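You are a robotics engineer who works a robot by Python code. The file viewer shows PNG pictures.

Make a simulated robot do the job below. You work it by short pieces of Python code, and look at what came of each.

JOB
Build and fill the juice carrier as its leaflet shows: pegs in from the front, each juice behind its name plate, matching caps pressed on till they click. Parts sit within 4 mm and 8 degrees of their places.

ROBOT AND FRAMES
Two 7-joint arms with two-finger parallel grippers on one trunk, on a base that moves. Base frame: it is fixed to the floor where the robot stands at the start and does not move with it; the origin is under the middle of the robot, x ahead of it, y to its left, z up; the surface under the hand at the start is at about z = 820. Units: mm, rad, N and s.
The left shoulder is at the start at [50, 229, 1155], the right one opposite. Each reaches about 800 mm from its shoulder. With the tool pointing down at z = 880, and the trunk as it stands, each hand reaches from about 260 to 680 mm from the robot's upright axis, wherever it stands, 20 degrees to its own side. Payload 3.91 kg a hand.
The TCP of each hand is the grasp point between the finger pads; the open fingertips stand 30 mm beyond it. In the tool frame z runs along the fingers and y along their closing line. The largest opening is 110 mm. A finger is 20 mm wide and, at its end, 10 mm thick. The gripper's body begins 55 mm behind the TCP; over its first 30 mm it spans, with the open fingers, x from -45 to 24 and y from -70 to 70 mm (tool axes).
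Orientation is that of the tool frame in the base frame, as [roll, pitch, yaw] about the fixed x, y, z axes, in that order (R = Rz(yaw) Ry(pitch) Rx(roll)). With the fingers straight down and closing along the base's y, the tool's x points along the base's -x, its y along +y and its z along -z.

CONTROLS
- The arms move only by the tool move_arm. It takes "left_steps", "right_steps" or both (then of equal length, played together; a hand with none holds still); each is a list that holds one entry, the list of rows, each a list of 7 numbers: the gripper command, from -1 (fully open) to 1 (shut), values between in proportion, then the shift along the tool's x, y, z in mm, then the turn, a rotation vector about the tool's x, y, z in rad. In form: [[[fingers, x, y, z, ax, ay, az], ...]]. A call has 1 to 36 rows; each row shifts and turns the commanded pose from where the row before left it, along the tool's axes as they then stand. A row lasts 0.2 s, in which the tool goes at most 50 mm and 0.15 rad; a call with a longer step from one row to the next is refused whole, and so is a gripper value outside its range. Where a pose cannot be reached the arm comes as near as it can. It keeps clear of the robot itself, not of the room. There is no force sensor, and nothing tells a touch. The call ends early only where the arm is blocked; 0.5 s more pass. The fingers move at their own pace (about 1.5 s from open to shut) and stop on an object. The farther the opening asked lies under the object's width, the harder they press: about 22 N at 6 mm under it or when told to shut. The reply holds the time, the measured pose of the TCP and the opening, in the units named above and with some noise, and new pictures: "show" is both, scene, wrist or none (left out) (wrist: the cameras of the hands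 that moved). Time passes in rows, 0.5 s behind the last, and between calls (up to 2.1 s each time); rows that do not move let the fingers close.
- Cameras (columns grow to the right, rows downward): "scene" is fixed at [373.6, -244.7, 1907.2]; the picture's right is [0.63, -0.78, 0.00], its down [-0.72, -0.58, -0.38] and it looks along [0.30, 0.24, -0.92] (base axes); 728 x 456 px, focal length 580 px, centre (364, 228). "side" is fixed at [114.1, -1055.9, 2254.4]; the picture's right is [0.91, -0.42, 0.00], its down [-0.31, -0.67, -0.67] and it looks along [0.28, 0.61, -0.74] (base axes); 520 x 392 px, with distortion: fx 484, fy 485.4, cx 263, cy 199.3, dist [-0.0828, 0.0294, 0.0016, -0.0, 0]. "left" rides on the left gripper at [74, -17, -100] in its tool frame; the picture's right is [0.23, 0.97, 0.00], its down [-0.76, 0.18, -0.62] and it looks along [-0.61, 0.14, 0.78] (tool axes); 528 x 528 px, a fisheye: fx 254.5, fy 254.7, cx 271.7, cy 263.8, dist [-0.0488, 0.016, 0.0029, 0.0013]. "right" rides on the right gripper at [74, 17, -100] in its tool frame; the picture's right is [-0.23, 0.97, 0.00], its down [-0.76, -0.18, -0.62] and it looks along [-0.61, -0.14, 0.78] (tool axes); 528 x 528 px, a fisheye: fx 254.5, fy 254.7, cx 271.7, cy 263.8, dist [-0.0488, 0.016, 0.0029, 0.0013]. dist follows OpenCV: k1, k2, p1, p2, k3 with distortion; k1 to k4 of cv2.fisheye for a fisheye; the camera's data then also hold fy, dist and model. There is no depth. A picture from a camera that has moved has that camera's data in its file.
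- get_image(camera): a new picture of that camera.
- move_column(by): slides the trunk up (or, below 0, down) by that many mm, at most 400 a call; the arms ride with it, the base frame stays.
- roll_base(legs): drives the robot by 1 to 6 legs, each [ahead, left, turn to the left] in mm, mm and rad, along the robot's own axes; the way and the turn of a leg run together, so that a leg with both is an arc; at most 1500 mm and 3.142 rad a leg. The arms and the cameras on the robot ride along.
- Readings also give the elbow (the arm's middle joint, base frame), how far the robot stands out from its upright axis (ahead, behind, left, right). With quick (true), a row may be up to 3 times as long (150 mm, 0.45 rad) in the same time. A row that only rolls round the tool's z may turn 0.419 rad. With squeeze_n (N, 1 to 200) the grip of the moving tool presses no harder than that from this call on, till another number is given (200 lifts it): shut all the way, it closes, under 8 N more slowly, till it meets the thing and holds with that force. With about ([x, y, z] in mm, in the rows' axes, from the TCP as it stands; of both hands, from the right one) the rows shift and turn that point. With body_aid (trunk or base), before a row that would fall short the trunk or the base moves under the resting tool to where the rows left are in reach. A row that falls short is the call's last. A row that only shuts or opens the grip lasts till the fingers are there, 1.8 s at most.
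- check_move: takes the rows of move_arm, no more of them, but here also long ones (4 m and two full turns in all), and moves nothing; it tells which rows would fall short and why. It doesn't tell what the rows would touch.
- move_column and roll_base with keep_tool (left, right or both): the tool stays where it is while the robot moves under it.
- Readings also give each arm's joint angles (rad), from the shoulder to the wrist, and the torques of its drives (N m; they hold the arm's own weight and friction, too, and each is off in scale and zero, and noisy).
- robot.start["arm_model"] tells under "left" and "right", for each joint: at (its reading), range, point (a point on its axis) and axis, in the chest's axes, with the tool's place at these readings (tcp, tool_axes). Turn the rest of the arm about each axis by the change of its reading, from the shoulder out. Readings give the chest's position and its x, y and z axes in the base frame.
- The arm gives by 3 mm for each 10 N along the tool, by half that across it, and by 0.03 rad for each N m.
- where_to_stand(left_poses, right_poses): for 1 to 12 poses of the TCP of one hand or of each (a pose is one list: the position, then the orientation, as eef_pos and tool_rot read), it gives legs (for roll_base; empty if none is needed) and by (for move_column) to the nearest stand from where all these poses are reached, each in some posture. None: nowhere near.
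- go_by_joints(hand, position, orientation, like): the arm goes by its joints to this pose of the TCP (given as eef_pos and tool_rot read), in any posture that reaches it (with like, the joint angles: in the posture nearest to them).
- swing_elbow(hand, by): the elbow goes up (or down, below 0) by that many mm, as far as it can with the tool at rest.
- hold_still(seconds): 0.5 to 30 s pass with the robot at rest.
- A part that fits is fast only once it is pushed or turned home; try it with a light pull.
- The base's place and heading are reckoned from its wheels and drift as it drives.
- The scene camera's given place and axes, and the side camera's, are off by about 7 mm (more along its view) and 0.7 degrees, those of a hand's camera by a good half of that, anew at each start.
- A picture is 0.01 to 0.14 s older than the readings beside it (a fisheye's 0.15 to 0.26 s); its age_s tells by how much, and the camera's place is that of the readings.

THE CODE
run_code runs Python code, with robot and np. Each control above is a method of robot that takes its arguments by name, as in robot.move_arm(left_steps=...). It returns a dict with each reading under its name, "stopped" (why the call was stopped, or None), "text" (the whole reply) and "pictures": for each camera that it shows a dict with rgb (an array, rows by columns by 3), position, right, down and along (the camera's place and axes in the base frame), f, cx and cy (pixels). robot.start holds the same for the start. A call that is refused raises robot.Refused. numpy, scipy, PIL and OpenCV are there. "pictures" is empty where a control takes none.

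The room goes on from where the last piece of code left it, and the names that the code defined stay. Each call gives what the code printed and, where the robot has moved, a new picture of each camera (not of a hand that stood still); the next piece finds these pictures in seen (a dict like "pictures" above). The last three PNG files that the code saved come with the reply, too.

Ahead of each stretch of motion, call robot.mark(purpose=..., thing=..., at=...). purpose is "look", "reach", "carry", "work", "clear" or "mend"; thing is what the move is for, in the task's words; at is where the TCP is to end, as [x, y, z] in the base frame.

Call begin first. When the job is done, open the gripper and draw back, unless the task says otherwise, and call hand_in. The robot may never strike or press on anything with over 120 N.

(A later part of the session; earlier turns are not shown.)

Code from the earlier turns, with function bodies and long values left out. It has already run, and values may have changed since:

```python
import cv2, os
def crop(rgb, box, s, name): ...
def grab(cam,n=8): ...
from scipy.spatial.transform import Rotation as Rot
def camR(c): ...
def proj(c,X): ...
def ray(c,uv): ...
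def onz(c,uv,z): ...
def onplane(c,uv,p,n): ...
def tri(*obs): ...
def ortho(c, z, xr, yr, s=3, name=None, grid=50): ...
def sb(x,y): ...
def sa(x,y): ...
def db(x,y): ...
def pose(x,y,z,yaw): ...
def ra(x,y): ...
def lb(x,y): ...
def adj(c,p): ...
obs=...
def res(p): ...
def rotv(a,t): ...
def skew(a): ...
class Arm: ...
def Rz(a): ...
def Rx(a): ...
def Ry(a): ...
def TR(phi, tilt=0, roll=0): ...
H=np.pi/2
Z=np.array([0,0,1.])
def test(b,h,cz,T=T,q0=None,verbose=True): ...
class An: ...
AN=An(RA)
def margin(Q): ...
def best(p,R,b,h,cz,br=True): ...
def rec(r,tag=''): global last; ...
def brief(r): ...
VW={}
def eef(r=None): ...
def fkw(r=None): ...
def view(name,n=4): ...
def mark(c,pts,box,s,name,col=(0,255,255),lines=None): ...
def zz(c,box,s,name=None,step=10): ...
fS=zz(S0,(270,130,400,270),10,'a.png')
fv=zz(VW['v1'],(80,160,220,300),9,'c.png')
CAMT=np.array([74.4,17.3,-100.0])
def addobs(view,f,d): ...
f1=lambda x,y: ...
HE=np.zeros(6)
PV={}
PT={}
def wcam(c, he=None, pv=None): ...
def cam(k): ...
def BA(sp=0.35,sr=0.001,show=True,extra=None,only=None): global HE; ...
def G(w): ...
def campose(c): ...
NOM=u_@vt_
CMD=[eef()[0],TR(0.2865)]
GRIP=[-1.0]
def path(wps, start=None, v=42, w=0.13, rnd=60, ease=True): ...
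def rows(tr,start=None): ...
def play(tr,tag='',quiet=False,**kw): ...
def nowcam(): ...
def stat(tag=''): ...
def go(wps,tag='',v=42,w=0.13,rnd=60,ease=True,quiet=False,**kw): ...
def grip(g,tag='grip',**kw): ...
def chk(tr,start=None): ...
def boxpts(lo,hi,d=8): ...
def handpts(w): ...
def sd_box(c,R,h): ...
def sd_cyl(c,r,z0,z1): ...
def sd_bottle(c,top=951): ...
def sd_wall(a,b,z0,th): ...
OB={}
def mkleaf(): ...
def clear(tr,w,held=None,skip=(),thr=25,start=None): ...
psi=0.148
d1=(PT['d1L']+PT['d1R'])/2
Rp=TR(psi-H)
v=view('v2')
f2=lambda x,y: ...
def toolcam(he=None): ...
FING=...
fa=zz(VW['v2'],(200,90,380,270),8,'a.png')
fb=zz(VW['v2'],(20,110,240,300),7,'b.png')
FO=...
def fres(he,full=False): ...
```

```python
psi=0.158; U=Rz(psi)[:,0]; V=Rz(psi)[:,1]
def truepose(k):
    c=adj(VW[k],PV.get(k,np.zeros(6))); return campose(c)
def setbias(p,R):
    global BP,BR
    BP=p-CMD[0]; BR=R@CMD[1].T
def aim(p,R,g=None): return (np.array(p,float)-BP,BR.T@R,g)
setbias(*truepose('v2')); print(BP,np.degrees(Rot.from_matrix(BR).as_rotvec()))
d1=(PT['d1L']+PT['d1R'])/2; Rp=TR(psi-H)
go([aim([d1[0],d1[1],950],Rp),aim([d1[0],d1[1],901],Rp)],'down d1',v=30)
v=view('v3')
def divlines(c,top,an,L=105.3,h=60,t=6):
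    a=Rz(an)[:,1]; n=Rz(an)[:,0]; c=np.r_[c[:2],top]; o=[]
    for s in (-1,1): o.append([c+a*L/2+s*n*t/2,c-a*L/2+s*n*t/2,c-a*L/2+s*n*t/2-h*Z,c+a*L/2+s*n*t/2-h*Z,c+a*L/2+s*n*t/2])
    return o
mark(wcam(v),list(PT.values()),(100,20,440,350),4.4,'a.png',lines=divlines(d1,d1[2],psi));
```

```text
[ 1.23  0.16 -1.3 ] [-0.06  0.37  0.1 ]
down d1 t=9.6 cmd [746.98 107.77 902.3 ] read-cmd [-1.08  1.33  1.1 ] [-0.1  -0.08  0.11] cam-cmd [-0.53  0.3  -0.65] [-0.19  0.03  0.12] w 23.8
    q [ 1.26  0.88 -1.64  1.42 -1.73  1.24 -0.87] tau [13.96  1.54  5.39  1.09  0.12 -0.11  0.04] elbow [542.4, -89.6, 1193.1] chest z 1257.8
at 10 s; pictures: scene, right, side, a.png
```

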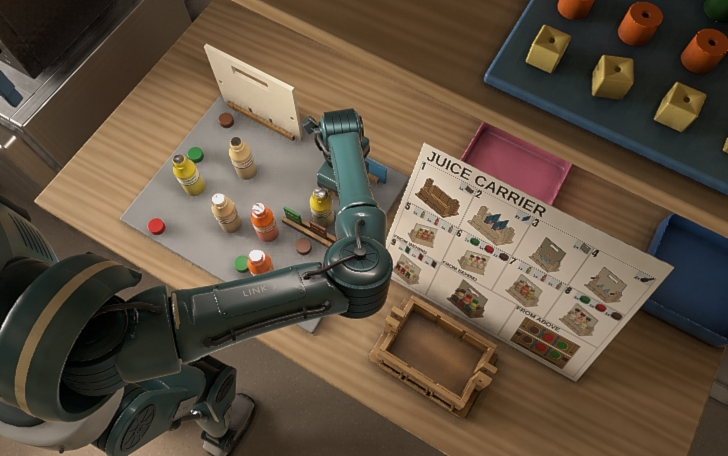

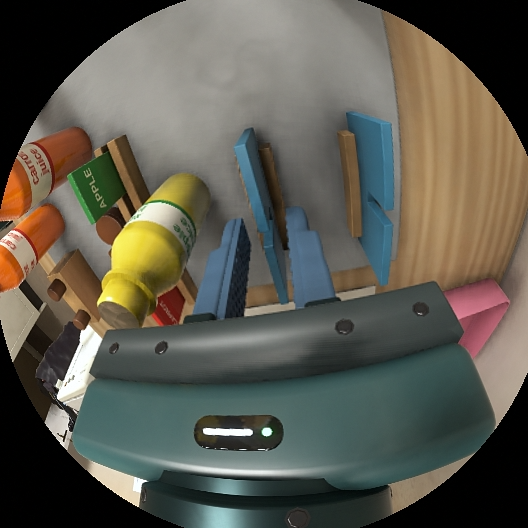

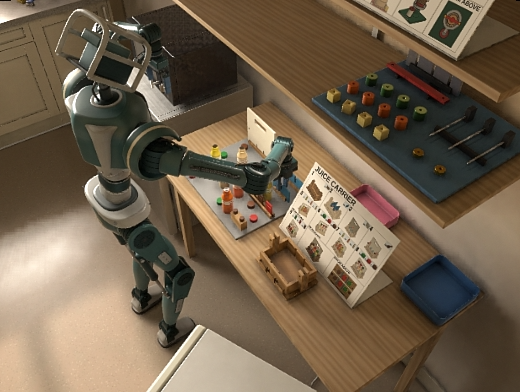

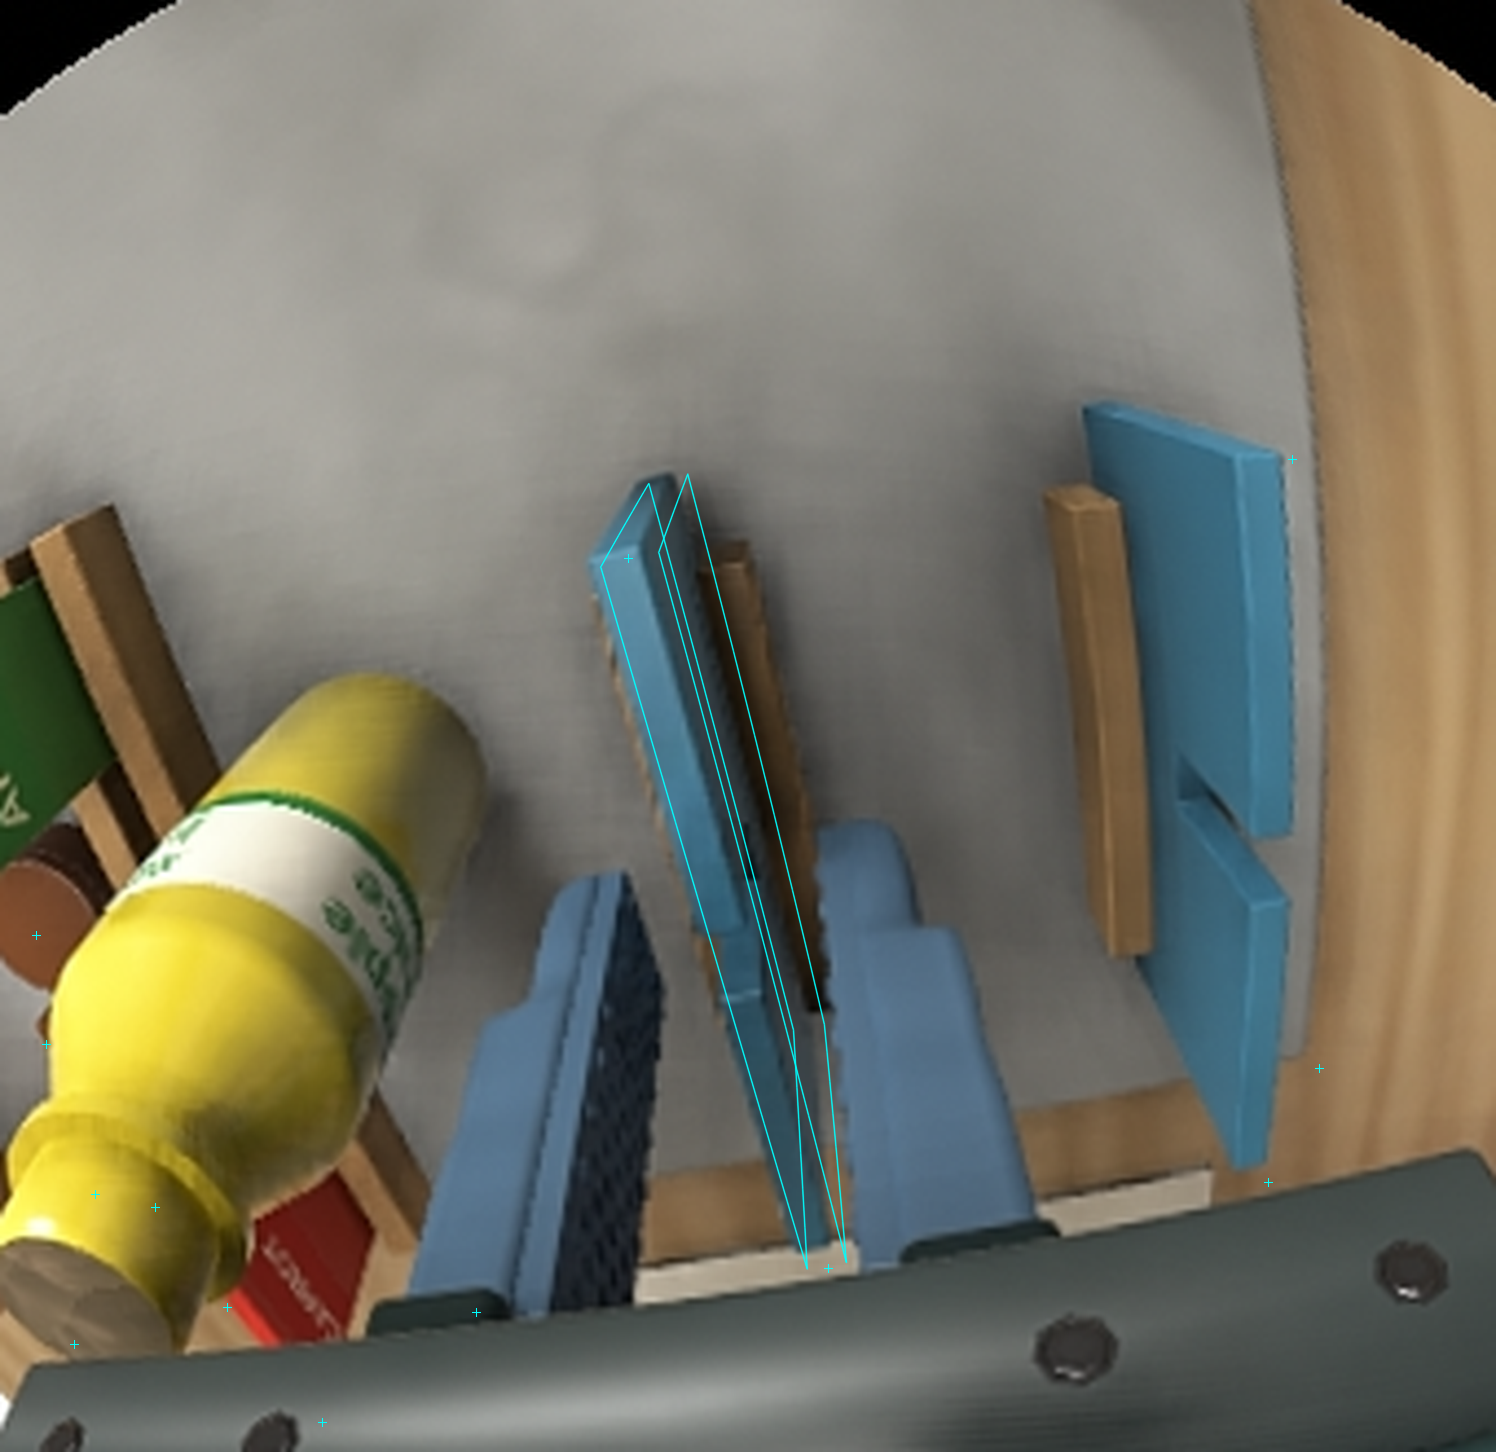

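```python
f3=lambda x,y:(100+x/4.4-0.5,20+y/4.4-0.5)
addobs('v3',f3,dict(d1L=(615,552),d1R=(815,1250),d2L=(1258,454),d2R=(1250,1165),matBR=(1300,1056),d1nL=(721,930),d1nR=(741,995),d2nL=(1272,836),d2nR=(1270,901),d2bL=(1084,407),d1bL=(657,477),r2L=(1096,504),r2R=(1133,954),r3a=(113,505),r3b=(32,546)))
addobs('v2',fa,dict(d1nL=(567,676),d1nR=(593,762),d2nL=(1235,560),d2nR=(1243,642),d2bL=(1022,92),d1bL=(485,186),r2L=(1030,213),r2R=(1118,803)))
addobs('v2',fb,dict(r3a=(1043,40),r3b=(960,68)))
addobs('S',fS,dict(d1nL=(729,525),d1nR=(773,556),d2nL=(910,258),d2nR=(958,288)))
fa3=zz(VW['v3'],(20,120,170,345),6,'a.png')
BA(sp=0.7,sr=0.0015,extra=fres); fres(HE,True);
```

```text
cost 72.1 HE [2.37 0.13 1.26] [-0.12  0.24 -0.11] +- [0.49 0.63 1.15] [0.14 0.17 0.14]
  v1 [-0.25  1.73 -0.89] [ 0.12  0.02 -0.01]
  v2 [-0.57 -0.98 -0.27] [-0.03  0.08  0.07]
  v3 [ 0.86 -0.17  3.26] [-0.01 -0.02 -0.01]
boardTL    [ 759.75  461.57 1012.26] +- [4.1 7.3 8.9] 
boardTR    [ 791.86  265.98 1010.22] +- [1.4 1.4 2. ] 
bholeL     [759.42 453.28 907.52] +- [1.7 1.7 2.4] 
bholeR     [786.32 279.04 908.16] +- [1.2 1.  1.9] 
matFL      [423.67 431.09 827.23] +- [1.3 1.9 2.7] 
matFR      [494.71 -21.32 824.96] +- [1.3 1.1 1.9] {'v1': [0.1, -1.5]}
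redcap     [457.84 356.08 841.38] +- [1.1 1.4 2. ] 
greencap   [509.09 168.51 843.63] +- [0.9 1.  1.8] 
redcap2    [591.25  33.39 843.4 ] +- [0.9 1.  1.7] 
peg2       [537.32  19.14 881.82] +- [1.  1.  1.6] 
peg1       [530.19  63.49 882.49] +- [1.  1.  1.6] 
yeltop     [568.64 362.29 948.92] +- [1.  1.6 2.9] 
yel2top    [684.46 113.4  946.79] +- [0.7 0.8 1.5] 
or1top     [521.69 118.97 947.57] +- [0.8 0.9 1.4] 
or2top     [590.68 177.76 947.11] +- [0.7 0.8 1.4] 
be1top     [558.12 247.86 947.6 ] +- [0.8 1.  1.6] 
be2top     [663.92 306.69 947.44] +- [1.  1.  1.8] 
leafTL     [ 816.34  -10.02 1083.52] +- [2.7 2.  4.8] 
leafTR     [ 882.4  -426.85 1081.71] +- [2.8 2.4 3.8] 
leafBR     [ 732.74 -450.65  821.7 ] +- [2.6 2.4 4.7] 
leafBL     [666.47 -32.83 822.08] +- [1.1 1.1 2. ] 
crFRb      [ 551.45 -328.94  823.75] +- [2.1 1.9 4.4] 
crFLb      [ 524.72 -131.58  825.97] +- [1.4 1.4 2. ] 
postL      [ 581.43 -134.42  908.09] +- [1.5 1.3 2.3] 
postR      [ 604.47 -310.    905.08] +- [1.8 1.8 2.6] 
shelfmat   [ 708.17 -117.98 1455.81] +- [3.4 2.6 4.4] 
greencap2  [620.12 410.71 845.77] +- [1.4 2.  3.7] 
browncap   [722.38 422.23 842.18] +- [1.7 1.8 3.2] 
browncap2  [610.55 101.78 843.26] +- [0.8 0.9 1.7] 
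d1L        [738.87 160.09 886.36] +- [0.7 0.8 1.9] 
d1R        [755.61  55.56 888.23] +- [0.7 1.  1.7] 
d2L        [808.7  171.3  887.06] +- [0.9 0.9 2. ] 
d2R        [824.44  66.49 887.76] +- [0.9 1.1 1.8] 
pgL        [636.37 166.47 890.96] +- [0.7 0.8 1.6] 
pgR        [641.87 132.33 889.93] +- [0.7 0.8 1.6] 
pbL        [645.72 108.41 890.12] +- [0.9 1.  1.9] 
pbR        [650.88  75.63 890.25] +- [0.9 1.  1.8] 
prL        [654.58  51.88 890.79] +- [0.8 0.9 1.6] 
prR        [660.11  18.09 891.09] +- [0.8 1.  1.6] 
matBR      [865.98  38.57 827.94] +- [1.2 1.3 2.1] {'v2': [-1.1, -0.0]}
d1nL       [746.24 113.34 888.86] +- [0.7 1.1 2. ] 
d1nR       [747.93 103.03 887.87] +- [0.7 1.  1.8] 
d2nL       [815.16 123.97 888.81] +- [0.9 1.  1.9] 
d2nR       [817.09 113.96 887.59] +- [0.9 1.  1.9] 
d2bL       [805.33 170.66 828.97] +- [1.5 0.9 5.2] 
d1bL       [739.07 160.61 830.09] +- [0.9 1.1 7.1] 
r2L        [803.88 156.   840.35] +- [1.4 1.1 4.6] 
r2R        [814.79  77.96 844.88] +- [1.1 1.5 2.8] 
r3a        [644.04 174.39 826.34] +- [1.8 0.8 3.7] 
r3b        [639.35 173.43 846.88] +- [1.8 0.8 3.2] 
nuisance [ 0.75 -0.58 -0.19] [[-0.32 -0.35]
 [-0.18  0.54]
 [-0.27 -0.54]
 [ 0.49  0.56]
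 [ 0.2   0.32]
 [-0.21 -1.32]
 [-0.38  0.32]]
at 10 s; pictures: a.png
```

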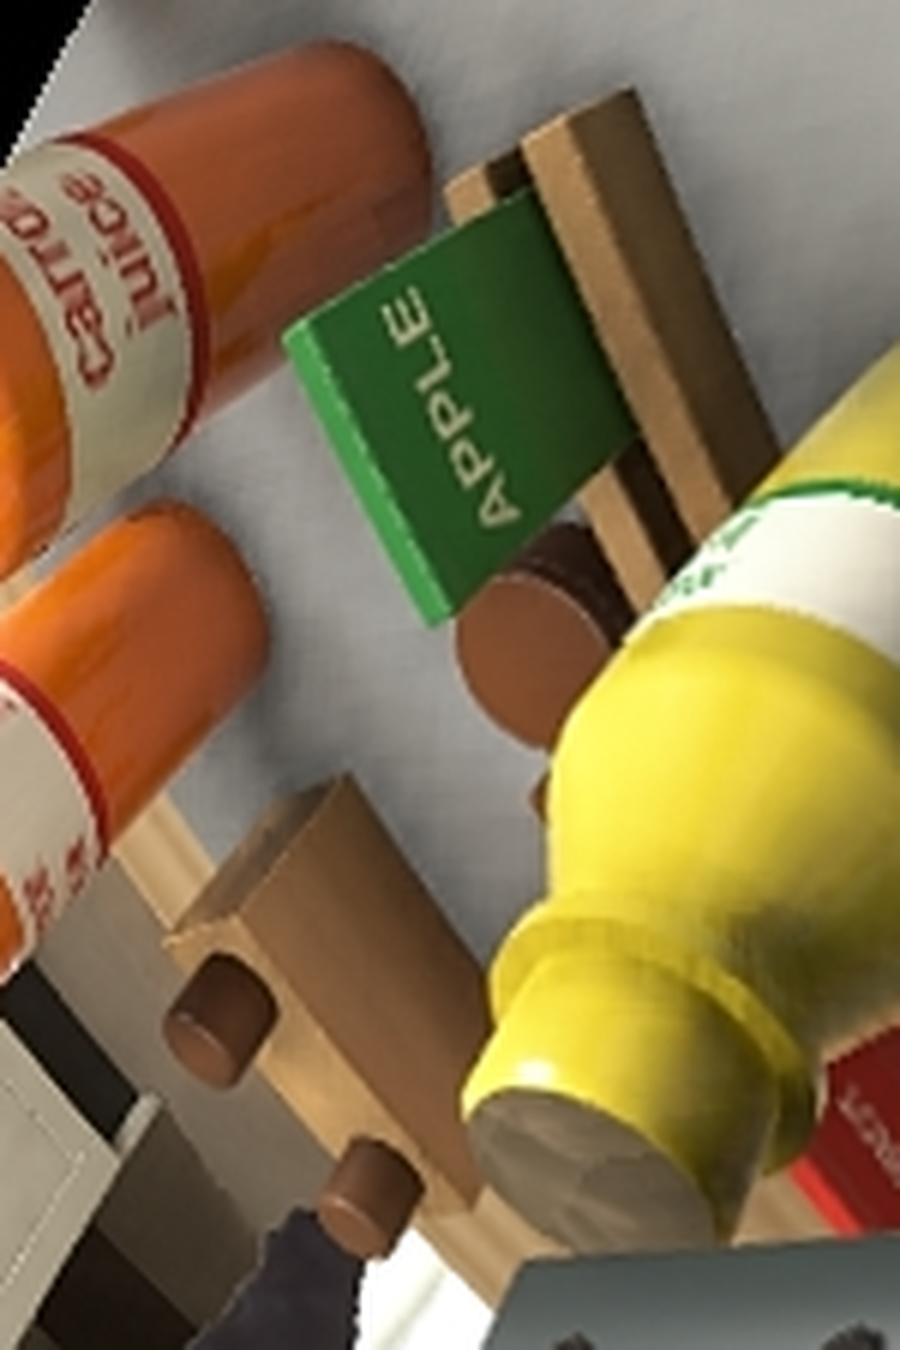

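```python
n=nowcam(); v=VW['v3']
print(v['position'],seen['right']['position'],n['position'],n['age_s'])
def flow(a,b,pts):
    ga=cv2.cvtColor(a['rgb'],cv2.COLOR_RGB2GRAY); gb=cv2.cvtColor(b['rgb'],cv2.COLOR_RGB2GRAY)
    q,st,e=cv2.calcOpticalFlowPyrLK(ga,gb,np.float32(pts).reshape(-1,1,2),None,winSize=(13,13),maxLevel=2); return q.reshape(-1,2)-pts
pts=np.array([obs[k]['v3'] for k in ('d1L','d2L','d2R','r3a','d2nL')])
print(flow(v,seen['right'],pts),flow(v,n,pts))
r=robot.get_image(camera='right'); print(r['taken'],r['text'])
```

```text
[ 751.2  184.5 1001.5] [ 751.2  184.5 1001.5] [ 751.2  184.5 1001.5] 0.176
[[-0.14  0.19]
 [ 0.15 -0.62]
 [ 0.77 -0.7 ]
 [ 0.07 -0.27]
 [ 0.5   0.23]] [[-0.15  0.2 ]
 [ 0.16 -0.64]
 [ 0.84 -0.81]
 [ 0.07 -0.26]
 [ 0.52  0.26]]
 taken
at 10 s; pictures: none, as the robot has not moved
```

```python
for k in ('v1','v2','v3'):
    r=VW[k]['read']; print(k,eef(r)[0],campose(VW[k])[0],fkw(r)[0],r['chest position'],np.degrees(Rot.from_matrix(eef(r)[1]@campose(VW[k])[1].T).as_rotvec()),np.degrees(Rot.from_matrix(fkw(r)[1]@campose(VW[k])[1].T).as_rotvec()))
addobs('v3',fa3,dict(pgL=(296,330),pgR=(437,624),peg1=(200,1047),peg2=(351,1222),browncap2=(528,662),r3a=(632,88),r3b=(523,137)))
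def refresh(k,n=4):
    old=VW[k]; new=view(k,n); ks=[m for m in obs if k in obs[m]]
    if ks:
        pts=np.array([obs[m][k] for m in ks]); fl=flow(old,new,pts)
        for m,p,f in zip(ks,pts,fl): obs[m][k]=tuple(p+f)
    return new
refresh('v3')
BA(sp=0.7,sr=0.0015,extra=fres,only=['d1','d2','yel2']); fres(HE,True);
```

```text
v1 [ 589.4  288.7 1088.8] [ 589.38  288.14 1088.47] [ 589.3   288.   1088.75] [173.2, 273.3, 1255.2] [ 0.08 -0.02 -0.09] [ 0.08 -0.07 -0.17]
v2 [743.3 105.5 987.9] [744.64 104.5  988.38] [742.82 105.77 989.93] [172.7, 274.9, 1257.9] [ 0.03  0.05 -0.04] [-0.04  0.06  0.04]
v3 [745.9 109.1 903.4] [746.44 108.07 901.65] [745.68 108.84 903.41] [172.7, 274.9, 1257.8] [ 0.09 -0.11 -0.01] [-0.07  0.02  0.  ]
cost 79.5 HE [2.22 0.21 1.29] [-0.09  0.29 -0.1 ] +- [0.49 0.62 1.15] [0.13 0.17 0.14]
  v1 [-0.24  1.85 -0.78] [ 0.11  0.02 -0.04]
  v2 [-0.44 -0.85 -0.31] [-0.03  0.15  0.04]
  v3 [ 0.67 -0.25  2.75] [-0.01 -0.06  0.04]
matFR      [494.56 -21.04 824.96] +- [1.3 1.1 1.9] {'v1': [0.1, -1.5]}
yel2top    [684.37 113.55 946.78] +- [0.6 0.8 1.4] 
d1L        [738.81 160.14 886.63] +- [0.6 0.8 1.8] 
d1R        [755.6   55.67 887.93] +- [0.7 1.  1.7] 
d2L        [808.62 171.41 886.67] +- [0.9 0.9 2. ] 
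d2R        [824.5   66.6  887.37] +- [0.9 1.1 1.7] 
pgL        [636.45 166.56 889.97] +- [0.7 0.8 1.5] {'v2': [0.9, -0.1]}
d1nL       [746.15 113.49 888.69] +- [0.6 1.1 2. ] 
d1nR       [747.86 103.18 887.72] +- [0.6 1.  1.8] 
d2nL       [815.02 124.08 888.72] +- [0.9 1.  1.8] 
d2nR       [816.98 114.1  887.47] +- [0.9 1.  1.9] 
d2bL       [805.29 170.8  828.46] +- [1.5 0.9 5.2] 
d1bL       [739.1  160.79 830.91] +- [0.9 1.1 6.9] 
nuisance [ 0.75 -0.58 -0.19] [[-0.33 -0.34]
 [-0.2   0.56]
 [-0.27 -0.55]
 [ 0.48  0.55]
 [ 0.23  0.31]
 [-0.2  -1.32]
 [-0.36  0.31]]
at 10 s; pictures: none, as the robot has not moved
```

```python
def fused(r,c):
    ps=[eef(r),campose(c),fkw(r)]; w=np.array([1,1,0.8]); w/=w.sum()
    return sum(a*p[0] for a,p in zip(w,ps)),Rot.from_matrix(np.array([p[1] for p in ps])).mean(w).as_matrix()
def setpose(c,p,R):
    c['position']=p+R@CAMT; c['right'],c['down'],c['along']=NOM@R.T; c['tool']=(p,R)
def view(name,n=3):
    c,_=grab('right',n); c['raw']={k:c[k] for k in ('position','right','down','along')}
    c['read']={k:v for k,v in last.items() if k!='pictures'}; c['cmd']=(CMD[0].copy(),CMD[1].copy())
    setpose(c,*fused(last,c)); VW[name]=c; PV.pop(name,None); return c
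for k in ('v1','v2','v3'):
    c=VW[k]; c['raw']={j:c[j] for j in ('position','right','down','along')}; setpose(c,*fused(c['read'],c))
BA(sp=0.5,sr=0.001,extra=fres,only=['d1','d2','yel2']); fres(HE,True)
p,R=truepose('v3'); print(p,[R.T@(PT[k]-p) for k in ('d1L','d1nL','d1nR','d1R','d1bL')])
for k in ('v1','v2','v3'): print(k,{n:np.round(proj(cam(k),PT[n])-obs[n][k],1).tolist() for n in obs if k in obs[n] and n in PT})
```

```text
cost 82.8 HE [2.03 0.3  1.49] [-0.05  0.38 -0.1 ] +- [0.47 0.61 1.16] [0.12 0.16 0.14]
  v1 [-0.28  1.74 -0.66] [ 0.07  0.02 -0.01]
  v2 [-0.27 -0.89 -0.17] [-0.02  0.07  0.02]
  v3 [ 0.61 -0.12  2.09] [-0.01 -0.03  0.02]
matFR      [494.65 -20.05 825.43] +- [1.2 1.  1.8] {'v1': [0.1, -1.5]}
yel2top    [683.94 114.27 947.34] +- [0.5 0.7 1.3] 
d1L        [738.28 160.79 887.28] +- [0.5 0.7 1.7] 
d1R        [755.1   56.48 888.43] +- [0.6 0.9 1.5] 
d2L        [808.   172.05 887.22] +- [0.8 0.8 1.9] 
d2R        [823.92  67.37 887.9 ] +- [0.7 1.  1.6] 
pgL        [636.23 167.13 890.54] +- [0.6 0.7 1.4] {'v2': [1.0, -0.1]}
matBR      [865.61  39.65 828.36] +- [1.1 1.2 2. ] {'v2': [-0.9, -0.1]}
d1nL       [745.63 114.17 889.17] +- [0.5 1.  1.9] {'S': [-0.3, 0.9]}
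d1nR       [747.34 103.91 888.24] +- [0.5 0.9 1.7] 
d2nL       [814.44 124.77 889.24] +- [0.7 0.9 1.7] 
d2nR       [816.39 114.8  888.  ] +- [0.8 0.9 1.7] 
d2bL       [804.87 171.46 828.67] +- [1.4 0.8 5.1] 
d1bL       [738.68 161.5  831.97] +- [0.7 1.  6.8] 
nuisance [ 0.68 -0.6  -0.23] [[-0.48 -0.36]
 [-0.38  0.54]
 [-0.32 -0.53]
 [ 0.4   0.54]
 [ 0.23  0.27]
 [-0.23 -1.36]
 [-0.49  0.31]]
[746.73 108.52 904.87] [array([53.  , -0.19, 17.41]), array([ 5.8 , -0.3 , 15.68]), array([-4.6 , -0.24, 16.65]), array([-52.66,  -0.07,  16.62]), array([53.83, -0.05, 72.73])]
v1 {'bholeL': [-0.0, 0.1], 'bholeR': [0.1, 0.0], 'matFL': [-0.0, 0.1], 'matFR': [0.1, -1.5], 'redcap': [-0.1, 0.1], 'greencap': [0.2, -0.2], 'redcap2': [-0.1, 0.1], 'peg2': [0.5, -0.1], 'yeltop': [-0.0, -0.1], 'yel2top': [0.4, 0.2], 'or1top': [0.3, 0.1], 'or2top': [-0.1, -0.1], 'be1top': [-0.1, 0.0], 'be2top': [0.1, -0.1], 'leafBL': [0.1, 0.2], 'crFLb': [-0.1, -0.2], 'greencap2': [-0.0, 0.0], 'browncap': [-0.0, -0.0], 'browncap2': [0.1, 0.1], 'd1R': [0.3, 0.8], 'd2L': [-0.0, -0.7], 'pgL': [0.2, -0.5], 'pgR': [-0.5, 0.2], 'pbL': [-0.1, -0.4], 'pbR': [0.0, 0.0], 'prL': [-0.4, 0.0], 'prR': [-0.1, 0.4]}
v2 {'redcap2': [0.0, 0.0], 'peg2': [-0.0, 0.4], 'peg1': [0.1, -0.0], 'yel2top': [-0.1, 0.1], 'or1top': [0.0, 0.4], 'or2top': [-0.1, -0.2], 'browncap2': [-0.7, 0.1], 'd1L': [-0.1, 0.1], 'd1R': [-0.2, 0.1], 'd2L': [-0.3, 0.4], 'd2R': [0.1, -0.1], 'pgL': [1.0, -0.1], 'pgR': [-0.1, 0.1], 'prL': [0.1, -0.2], 'prR': [-0.0, -0.1], 'matBR': [-0.9, -0.1], 'd1nL': [0.3, -0.6], 'd1nR': [0.0, -0.4], 'd2nL': [-0.0, -0.1], 'd2nR': [0.2, 0.4], 'd2bL': [-0.1, 0.2], 'd1bL': [0.0, 0.0], 'r2L': [0.2, -0.3], 'r2R': [0.2, -0.1], 'r3a': [0.0, 0.1], 'r3b': [0.0, 0.1]}
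v3 {'peg2': [0.3, 0.1], 'peg1': [-0.1, 0.0], 'browncap2': [0.9, 0.0], 'd1L': [0.0, -0.1], 'd1R': [-0.1, -0.1], 'd2L': [0.2, -0.2], 'd2R': [-0.1, 0.0], 'pgL': [-0.2, 0.2], 'pgR': [-0.0, -0.4], 'matBR': [0.2, 0.0], 'd1nL': [-0.0, 0.3], 'd1nR': [0.0, 0.2], 'd2nL': [0.1, 0.0], 'd2nR': [-0.1, -0.2], 'd2bL': [0.1, -0.1], 'd1bL': [-0.0, -0.0], 'r2L': [-0.1, 0.2], 'r2R': [-0.1, 0.1], 'r3a': [-0.0, -0.1], 'r3b': [-0.0, -0.1]}
at 10 s; pictures: none, as the robot has not moved
```

```python
cS=lambda x,y:(355+x/9-0.5,280+y/9-0.5); cR=lambda x,y:(160+x/10-0.5,205+y/10-0.5); cD=lambda x,y:(245+x/14-0.5,220+y/14-0.5)
addobs('S',cS,dict(cFL=(200,657),cFR=(975,1130),cBL=(520,140),cBR=(1277,592),gFL=(490,778),gFR=(724,925),gBL=(750,335),gBR=(985,470),postL=(318,408),postR=(1130,908),crFLb=(113,695),crFRb=(975,1235)))
addobs('R',cR,dict(cFL=(1048,405),cBL=(1303,945),cBR=(455,1145),gFL=(708,582),gFR=(428,668),gBL=(960,1005),gBR=(706,1065),postL=(1178,760),postR=(208,1015),crFLb=(1112,168)))
addobs('D',cD,dict(cFL=(215,455),cFR=(585,935),cBR=(1010,708),cBL=(612,245),postL=(358,282),postR=(765,788),crFRb=(590,1112)))
BA(sp=0.7,sr=0.001,extra=fres,only=['cF','cB','gF','gB','post','cr'])
CC=np.mean([PT[k] for k in ('cFL','cFR','cBL','cBR')],0); d=PT['cFL']-PT['cFR']+PT['cBL']-PT['cBR']; pc=np.arctan2(-d[0],d[1]); print(CC,pc)
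for k in ('cFL','cFR','cBL','cBR','gFL','gFR','gBL','gBR','postL','postR','crFLb','crFRb'): print(k,Rz(-pc)@(PT[k]-CC))
mkleaf()
```

```text
cost 88.2 HE [2.09 0.25 1.2 ] [-0.08  0.34 -0.08] +- [0.46 0.61 1.15] [0.12 0.16 0.14]
  v1 [-0.36  2.29 -0.79] [ 0.05  0.01 -0.01]
  v2 [-0.29 -1.01 -0.24] [-0.02  0.06  0.02]
  v3 [ 0.63 -0.25  2.01] [-0.   -0.03  0.02]
matFR      [494.19 -20.42 824.8 ] +- [1.3 1.1 1.8] {'v1': [0.1, -1.6]}
crFRb      [ 550.69 -326.75  824.65] +- [2.  1.8 4.1] 
crFLb      [ 524.67 -129.34  827.24] +- [1.3 1.3 1.9] 
postL      [ 581.15 -133.49  907.04] +- [1.4 1.2 2.1] 
postR      [ 602.84 -309.    906.47] +- [1.7 1.7 2.3] 
pgL        [636.13 167.27 890.57] +- [0.7 0.8 1.5] {'v2': [0.9, -0.1]}
matBR      [865.61  39.49 828.37] +- [1.1 1.3 2. ] {'v2': [-0.9, -0.1]}
d1nL       [745.62 114.2  889.25] +- [0.6 1.1 2. ] {'S': [-0.3, 0.9]}
cFL        [ 534.94 -142.55  876.  ] +- [1.5 1.3 2.4] {'D': [-0.6, -0.7]}
cFR        [ 557.24 -311.45  878.43] +- [1.9 1.7 4. ] 
cBL        [ 656.88 -127.18  876.22] +- [1.4 1.3 2.3] 
cBR        [ 677.41 -298.62  876.83] +- [1.8 1.7 2.5] 
gFL        [ 551.17 -200.63  881.07] +- [1.6 1.4 2.4] 
gFR        [ 557.84 -252.04  879.83] +- [1.7 1.6 2.4] 
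gBL        [ 652.31 -187.95  881.77] +- [1.5 1.4 2.3] 
gBR        [ 660.69 -239.75  879.14] +- [1.6 1.6 2.4] 
[ 606.62 -219.95  876.87] 0.12521558460898458
cFL [-61.45  85.75  -0.87]
cFR [-60.41 -84.62   1.56]
cBL [61.45 85.77 -0.65]
cBR [ 60.41 -86.9   -0.04]
gFL [-52.6   26.09   4.2 ]
gFR [-52.4  -25.75   2.97]
gBL [49.33 26.04  4.9 ]
gBR [ 51.17 -26.4    2.27]
postL [-14.47  88.96  30.17]
postR [-14.87 -87.88  29.6 ]
crFLb [-69.99 100.13 -49.63]
crFRb [-68.82 -98.98 -52.22]
at 10 s; pictures: none, as the robot has not moved
```

```python
UC=Rz(pc)[:,0]; VC=Rz(pc)[:,1]
def cr(u,v,z): return np.array([CC[0],CC[1],0])+u*UC+v*VC+z*Z
OB['crate']=sd_box(cr(0,0,850),Rz(pc),np.array([62,87,29])); OB['posts']=sd_box(cr(0,0,872),Rz(pc),np.array([16,100,50]))
OB['yel2top']=sd_bottle(PT['yel2top'],948)
st=(CMD[0]-3.5*Z,CMD[1])
heldD=boxpts([-53,-3,13],[53,3,74])
wps=[(np.r_[CMD[0][:2],1045],CMD[1]),([640,-10,1060],TR(pc-0.55)),(cr(0,-26,1045),TR(pc)),(cr(0,-26,978),TR(pc))]
tr=path(wps,start=st,rnd=50)
clear(tr,6,heldD,skip=('d1',),start=st); chk(tr,st)
```

```text
rows 20 near: {'fing/yel2top': (20.8, 0), 'body/yel2top': (16.6, 0), 'held/table': (11.1, 0), 'held/posts': (-11.9, 19)}
check: right hand would fall short: row 18, 19 (row 18: joint 7 at its end (1 is at the shoulder); short by 11.0 mm and 0.035 rad; another posture of the arm reaches the last pose; with body_aid the robot looks for a place from which the rows are in reach)
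at 10 s; pictures: scene, side
```

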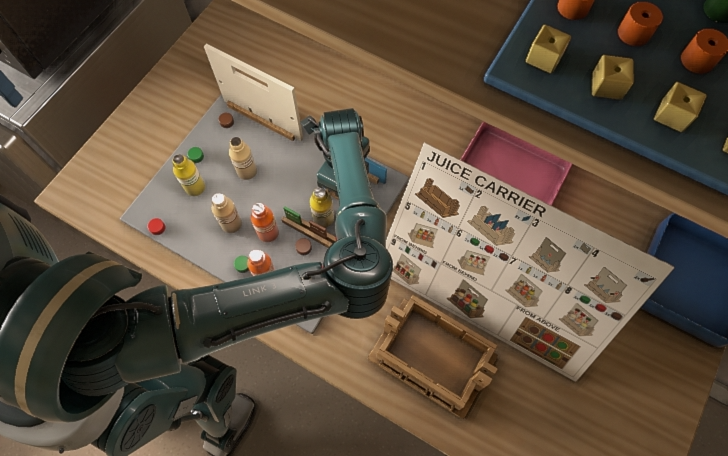

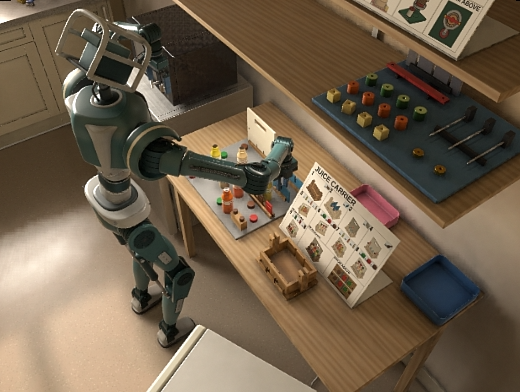

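```python
BX=np.array([172.8,274.6]); BH=0.2871
def sols(p,R,cz=1257,n=36):
    Q,E=AN.all(Rz(-BH)@(np.array(p,float)-[BX[0],BX[1],cz]),Rz(-BH)@R,n)
    for q,e,m in zip(Q,E,margin(Q) if len(Q) else []):
        if m>-0.1 and q[5]>-0.5 and q[2]<0.8: print('   ',q,'m %.2f'%m,Rz(BH)@e+[BX[0],BX[1],cz])
print('phi=psi'); sols(cr(0,-26,978),TR(pc))
print('phi=psi-pi'); sols(cr(0,-26,978),TR(pc-np.pi))
wps=[(np.r_[CMD[0][:2],1045],CMD[1]),([630,-10,1060],TR(pc-np.pi+0.6)),(cr(0,-26,1045),TR(pc-np.pi)),(cr(0,-26,978),TR(pc-np.pi))]
tr=path(wps,start=st,rnd=50)
clear(tr,6,heldD,skip=('d1','posts'),start=st,thr=40); chk(tr,st)
```

```text
phi=psi
    [ 2.33  1.94 -2.32  1.57 -1.82  1.55  3.03] m -0.03 [ 309.78 -230.89 1179.99]
    [ 2.54  2.02 -2.39  1.57 -1.94  1.67  2.99] m 0.01 [ 311.02 -220.18 1146.66]
    [ 2.71  2.11 -2.41  1.57 -2.07  1.78  2.94] m 0.06 [ 316.56 -205.61 1115.29]
    [ 2.86  2.2  -2.41  1.57 -2.21  1.88  2.87] m 0.11 [ 326.22 -187.62 1086.84]
    [ 2.99  2.29 -2.39  1.57 -2.37  1.98  2.78] m -0.02 [ 339.72 -166.74 1062.16]
    [-1.13  2.64 -0.99  1.57  1.04  0.84  1.57] m -0.08 [ 565.09  -18.87 1360.28]
    [-1.01  2.57 -0.92  1.57  0.84  0.74  1.67] m -0.01 [ 548.17  -42.   1380.42]
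    [-0.9   2.49 -0.86  1.57  0.61  0.66  1.82] m 0.07 [ 528.34  -66.67 1395.43]
    [-0.78  2.41 -0.81  1.57  0.33  0.6   2.  ] m 0.15 [ 506.2   -92.13 1404.84]
    [-0.66  2.33 -0.77  1.57  0.03  0.58  2.23] m 0.24 [ 482.43 -117.62 1408.36]
    [-0.53  2.24 -0.74  1.57 -0.28  0.59  2.45] m 0.33 [ 457.74 -142.35 1405.9 ]
    [-0.39  2.15 -0.73  1.57 -0.56  0.65  2.65] m 0.36 [ 432.89 -165.57 1397.52]
    [-0.24  2.06 -0.74  1.57 -0.8   0.72  2.8 ] m 0.20 [ 408.64 -186.58 1383.48]
    [-0.04  1.97 -0.79  1.57 -1.01  0.82  2.91] m 0.09 [ 385.71 -204.75 1364.2 ]
    [ 0.22  1.89 -0.91  1.57 -1.18  0.93  2.98] m 0.02 [ 364.82 -219.51 1340.28]
    [ 0.58  1.83 -1.13  1.57 -1.32  1.05  3.03] m -0.03 [ 346.58 -230.42 1312.43]
    [ 1.08  1.79 -1.49  1.57 -1.46  1.18  3.06] m -0.05 [ 331.56 -237.16 1281.51]
    [ 1.61  1.81 -1.88  1.57 -1.58  1.3   3.06] m -0.06 [ 320.21 -239.5  1248.46]
    [ 2.03  1.86 -2.16  1.57 -1.7   1.42  3.06] m -0.05 [ 312.87 -237.39 1214.27]
    [-0.6   1.12  0.75  1.57 -1.94  1.67  2.99] m 0.01 [ 311.02 -220.18 1146.66]
    [-0.43  1.03  0.73  1.57 -2.07  1.78  2.94] m 0.06 [ 316.56 -205.61 1115.29]
    [-0.28  0.94  0.73  1.57 -2.21  1.88  2.87] m 0.12 [ 326.22 -187.62 1086.84]
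    [-0.15  0.85  0.76  1.57 -2.37  1.98  2.78] m 0.03 [ 339.72 -166.74 1062.16]
    [-0.03  0.76  0.79  1.57 -2.54  2.06  2.67] m -0.05 [ 356.64 -143.61 1042.01]
phi=psi-pi
    [ 2.33  1.94 -2.32  1.57 -1.82  1.55 -0.11] m 0.25 [ 309.79 -230.88 1179.98]
    [ 2.54  2.02 -2.39  1.57 -1.94  1.67 -0.15] m 0.18 [ 311.03 -220.18 1146.66]
    [ 2.71  2.11 -2.41  1.57 -2.07  1.78 -0.2 ] m 0.15 [ 316.57 -205.62 1115.3 ]
    [ 2.86  2.2  -2.41  1.57 -2.21  1.88 -0.27] m 0.11 [ 326.24 -187.63 1086.86]
    [ 2.99  2.29 -2.39  1.57 -2.37  1.98 -0.36] m -0.02 [ 339.74 -166.76 1062.19]
    [-1.13  2.64 -0.99  1.57  1.04  0.84 -1.58] m -0.07 [ 565.06  -19.   1360.25]
    [-1.01  2.57 -0.92  1.57  0.84  0.74 -1.47] m -0.00 [ 548.14  -42.11 1380.39]
    [-0.9   2.49 -0.86  1.57  0.61  0.66 -1.33] m 0.07 [ 528.3   -66.77 1395.39]
    [-0.78  2.41 -0.81  1.57  0.33  0.6  -1.14] m 0.15 [ 506.16  -92.22 1404.79]
    [-0.66  2.33 -0.77  1.57  0.03  0.58 -0.92] m 0.24 [ 482.39 -117.69 1408.31]
    [-0.53  2.24 -0.74  1.57 -0.28  0.59 -0.69] m 0.33 [ 457.71 -142.41 1405.84]
    [-0.39  2.15 -0.73  1.57 -0.56  0.65 -0.5 ] m 0.42 [ 432.86 -165.62 1397.46]
    [-0.24  2.06 -0.74  1.57 -0.8   0.72 -0.34] m 0.51 [ 408.61 -186.63 1383.42]
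    [-0.04  1.97 -0.79  1.57 -1.01  0.82 -0.23] m 0.59 [ 385.69 -204.78 1364.15]
    [ 0.22  1.89 -0.91  1.57 -1.17  0.93 -0.16] m 0.68 [ 364.79 -219.53 1340.23]
    [ 0.58  1.83 -1.13  1.57 -1.32  1.05 -0.11] m 0.74 [ 346.56 -230.44 1312.39]
    [ 1.08  1.79 -1.49  1.57 -1.46  1.18 -0.09] m 0.77 [ 331.54 -237.16 1281.48]
    [ 1.62  1.81 -1.88  1.57 -1.58  1.3  -0.08] m 0.68 [ 320.2  -239.5  1248.43]
    [ 2.03  1.86 -2.16  1.57 -1.7   1.42 -0.09] m 0.40 [ 312.87 -237.39 1214.25]
    [-0.6   1.12  0.75  1.57 -1.94  1.67 -0.15] m 0.34 [ 311.03 -220.18 1146.66]
    [-0.43  1.03  0.73  1.57 -2.07  1.78 -0.2 ] m 0.23 [ 316.57 -205.62 1115.3 ]
    [-0.28  0.94  0.73  1.57 -2.21  1.88 -0.27] m 0.12 [ 326.24 -187.63 1086.86]
    [-0.15  0.85  0.76  1.57 -2.37  1.98 -0.36] m 0.03 [ 339.74 -166.76 1062.19]
    [-0.03  0.76  0.79  1.57 -2.54  2.06 -0.47] m -0.05 [ 356.66 -143.64 1042.05]
rows 20 near: {'fing/yel2top': (20.8, 0), 'body/yel2top': (16.7, 0), 'held/yel2top': (31.5, 6), 'held/table': (11.1, 0), 'held/crate': (25.0, 19)}
check: every row is in reach
at 10 s; pictures: scene, side
```

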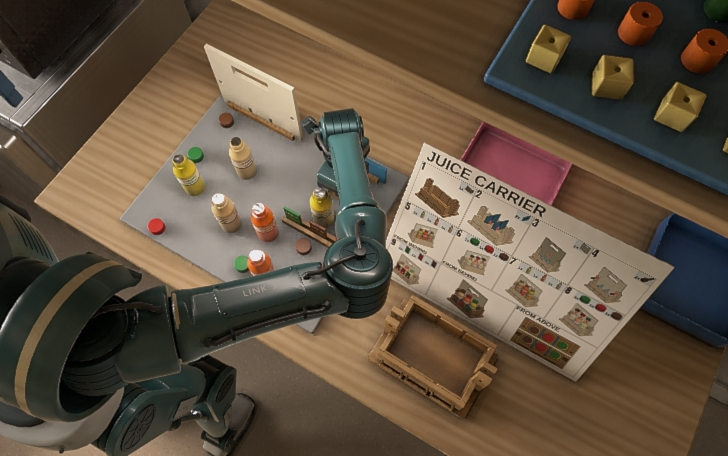

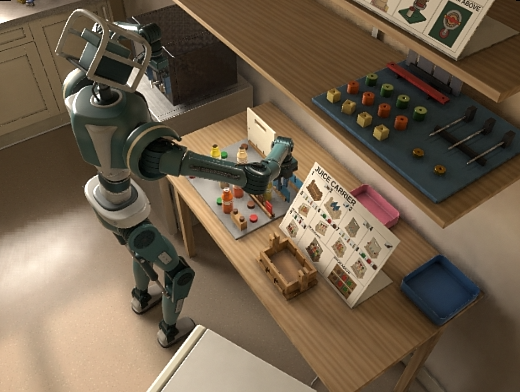

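```python
play([(CMD[0]-3.5*Z,CMD[1],GRIP[0]),(CMD[0]-3.5*Z,CMD[1],1.0)],'close d1')
```

```text
close d1 t=10.5 cmd [746.98 107.77 898.8 ] read-cmd [-0.68  1.13 -2.  ] [-0.24  0.02  0.22] cam-cmd [-0.58  0.92 -0.17] [-0.18 -0.03  0.16] w 5.5
    q [ 1.26  0.88 -1.64  1.41 -1.73  1.23 -0.88] tau [14.55  1.55  5.55  0.62  0.17 -0.08 -0.01] elbow [542.8, -89.4, 1187.6] chest z 1257.8
at 11 s; pictures: scene, right, side
```

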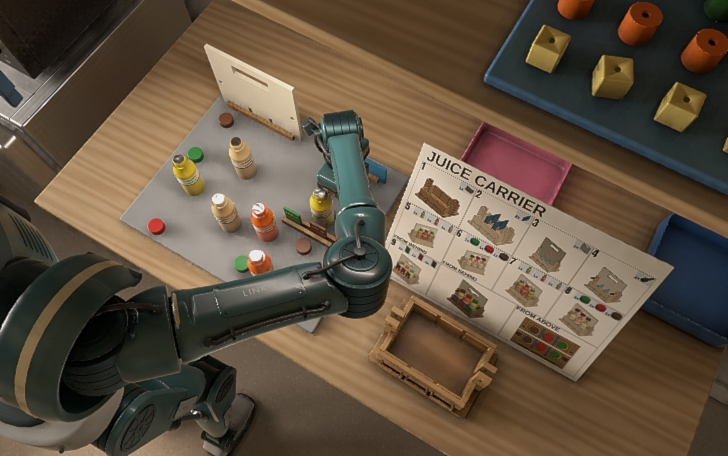

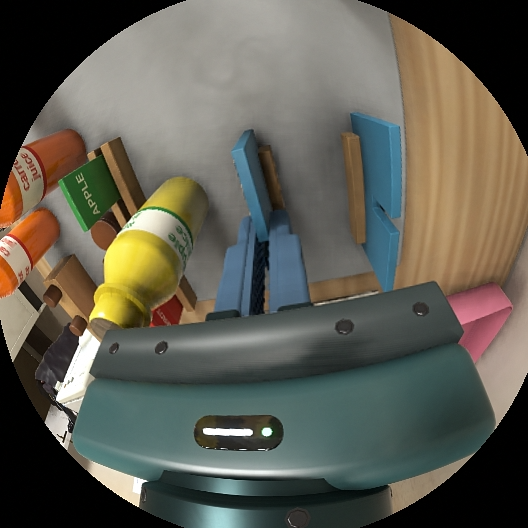

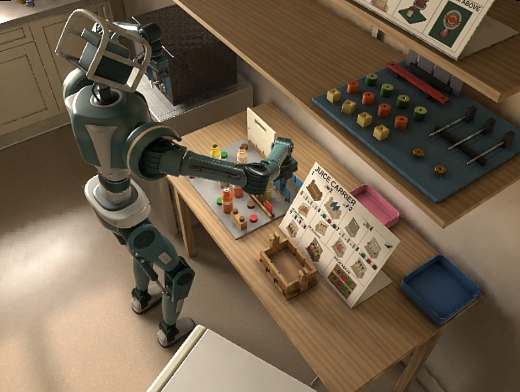

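```python
def track(k_from,k_to,names=None,win=13):
    a,b=VW[k_from],VW[k_to]; ks=[m for m in obs if k_from in obs[m] and m in PT and (names is None or m in names)]
    pts=np.array([obs[m][k_from] for m in ks]); ini=pts+np.array([proj(cam(k_to),PT[m])-proj(cam(k_from),PT[m]) for m in ks])
    ga=cv2.cvtColor(a['rgb'],cv2.COLOR_RGB2GRAY); gb=cv2.cvtColor(b['rgb'],cv2.COLOR_RGB2GRAY)
    q,st,e=cv2.calcOpticalFlowPyrLK(ga,gb,np.float32(pts).reshape(-1,1,2),np.float32(ini).reshape(-1,1,2),winSize=(win,win),maxLevel=1,flags=cv2.OPTFLOW_USE_INITIAL_FLOW)
    for m,x,s_ in zip(ks,q.reshape(-1,2),st.ravel()):
        if s_: obs[m][k_to]=tuple(map(float,x))
view('v4'); track('v3','v4',['peg1','peg2','browncap2','d2L','d2R','pgL','pgR','d2nL','d2nR','d2bL','r2L','r2R','r3a','r3b'])
OB.pop('d1')
robot.mark(purpose='carry',thing='first divider',at=[float(x) for x in cr(0,-26,900)])
go([(np.r_[CMD[0][:2],1045],CMD[1]),([625,-40,1055],TR(pc-np.pi+0.5))],'carry d1',rnd=50)
```

```text
carry d1 t=13.8 cmd [ 625.  -40. 1055.] read-cmd [ 0.   1.7 -1.1] [-0.13  0.33  0.16] cam-cmd [-1.58  1.35 -2.68] [ 0.09  0.3  -0.01] w 5.3
    q [ 1.47  1.59 -1.51  2.03 -1.58  1.54  0.1 ] tau [ 5.64  0.66  5.69  0.42  0.17 -0.06  0.03] elbow [385.9, -225.6, 1254.2] chest z 1255.7
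at 14 s; pictures: scene, right, side
```

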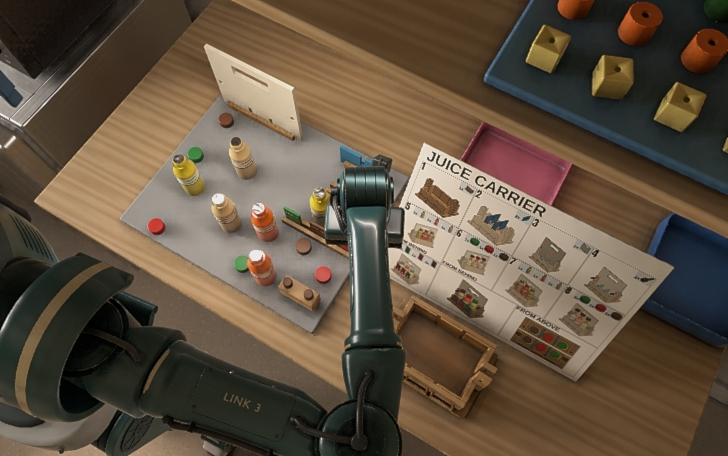

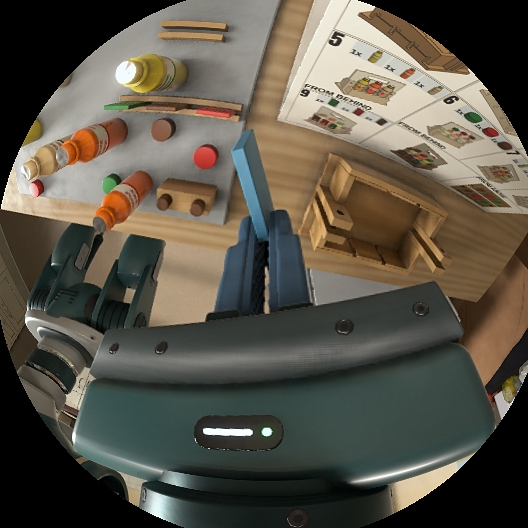

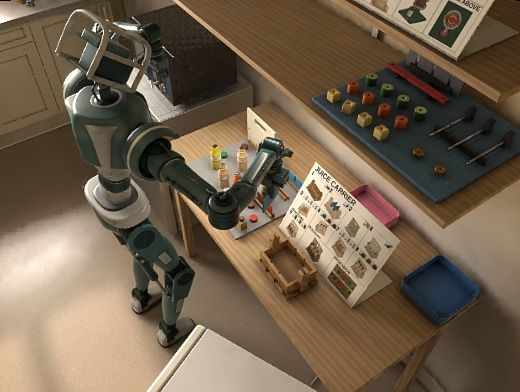

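```python
v=view('v5')
mark(cam('v5'),list(PT.values()),(280,90,470,290),7.5,'a.png');
mark(cam('v5'),list(PT.values()),(10,40,260,250),6,'b.png');
go([(cr(0,-26,1040),TR(pc-np.pi)),(cr(0,-26,978),TR(pc-np.pi))],'hover groove',rnd=50)
```

```text
hover groove t=15.8 cmd [ 609.87 -245.75  978.  ] read-cmd [-0.77  1.45 -0.2 ] [0.01 0.17 0.1 ] cam-cmd [-1.61  2.41 -1.13] [0.1  0.26 0.06] w 5.3
    q [ 1.44  1.8  -1.75  1.57 -1.54  1.27 -0.08] tau [ 2.37  1.68  5.83 -0.06  0.22 -0.07  0.02] elbow [321.5, -239.2, 1255.5] chest z 1252.6
at 16 s; pictures: scene, right, side, a.png, b.png
```

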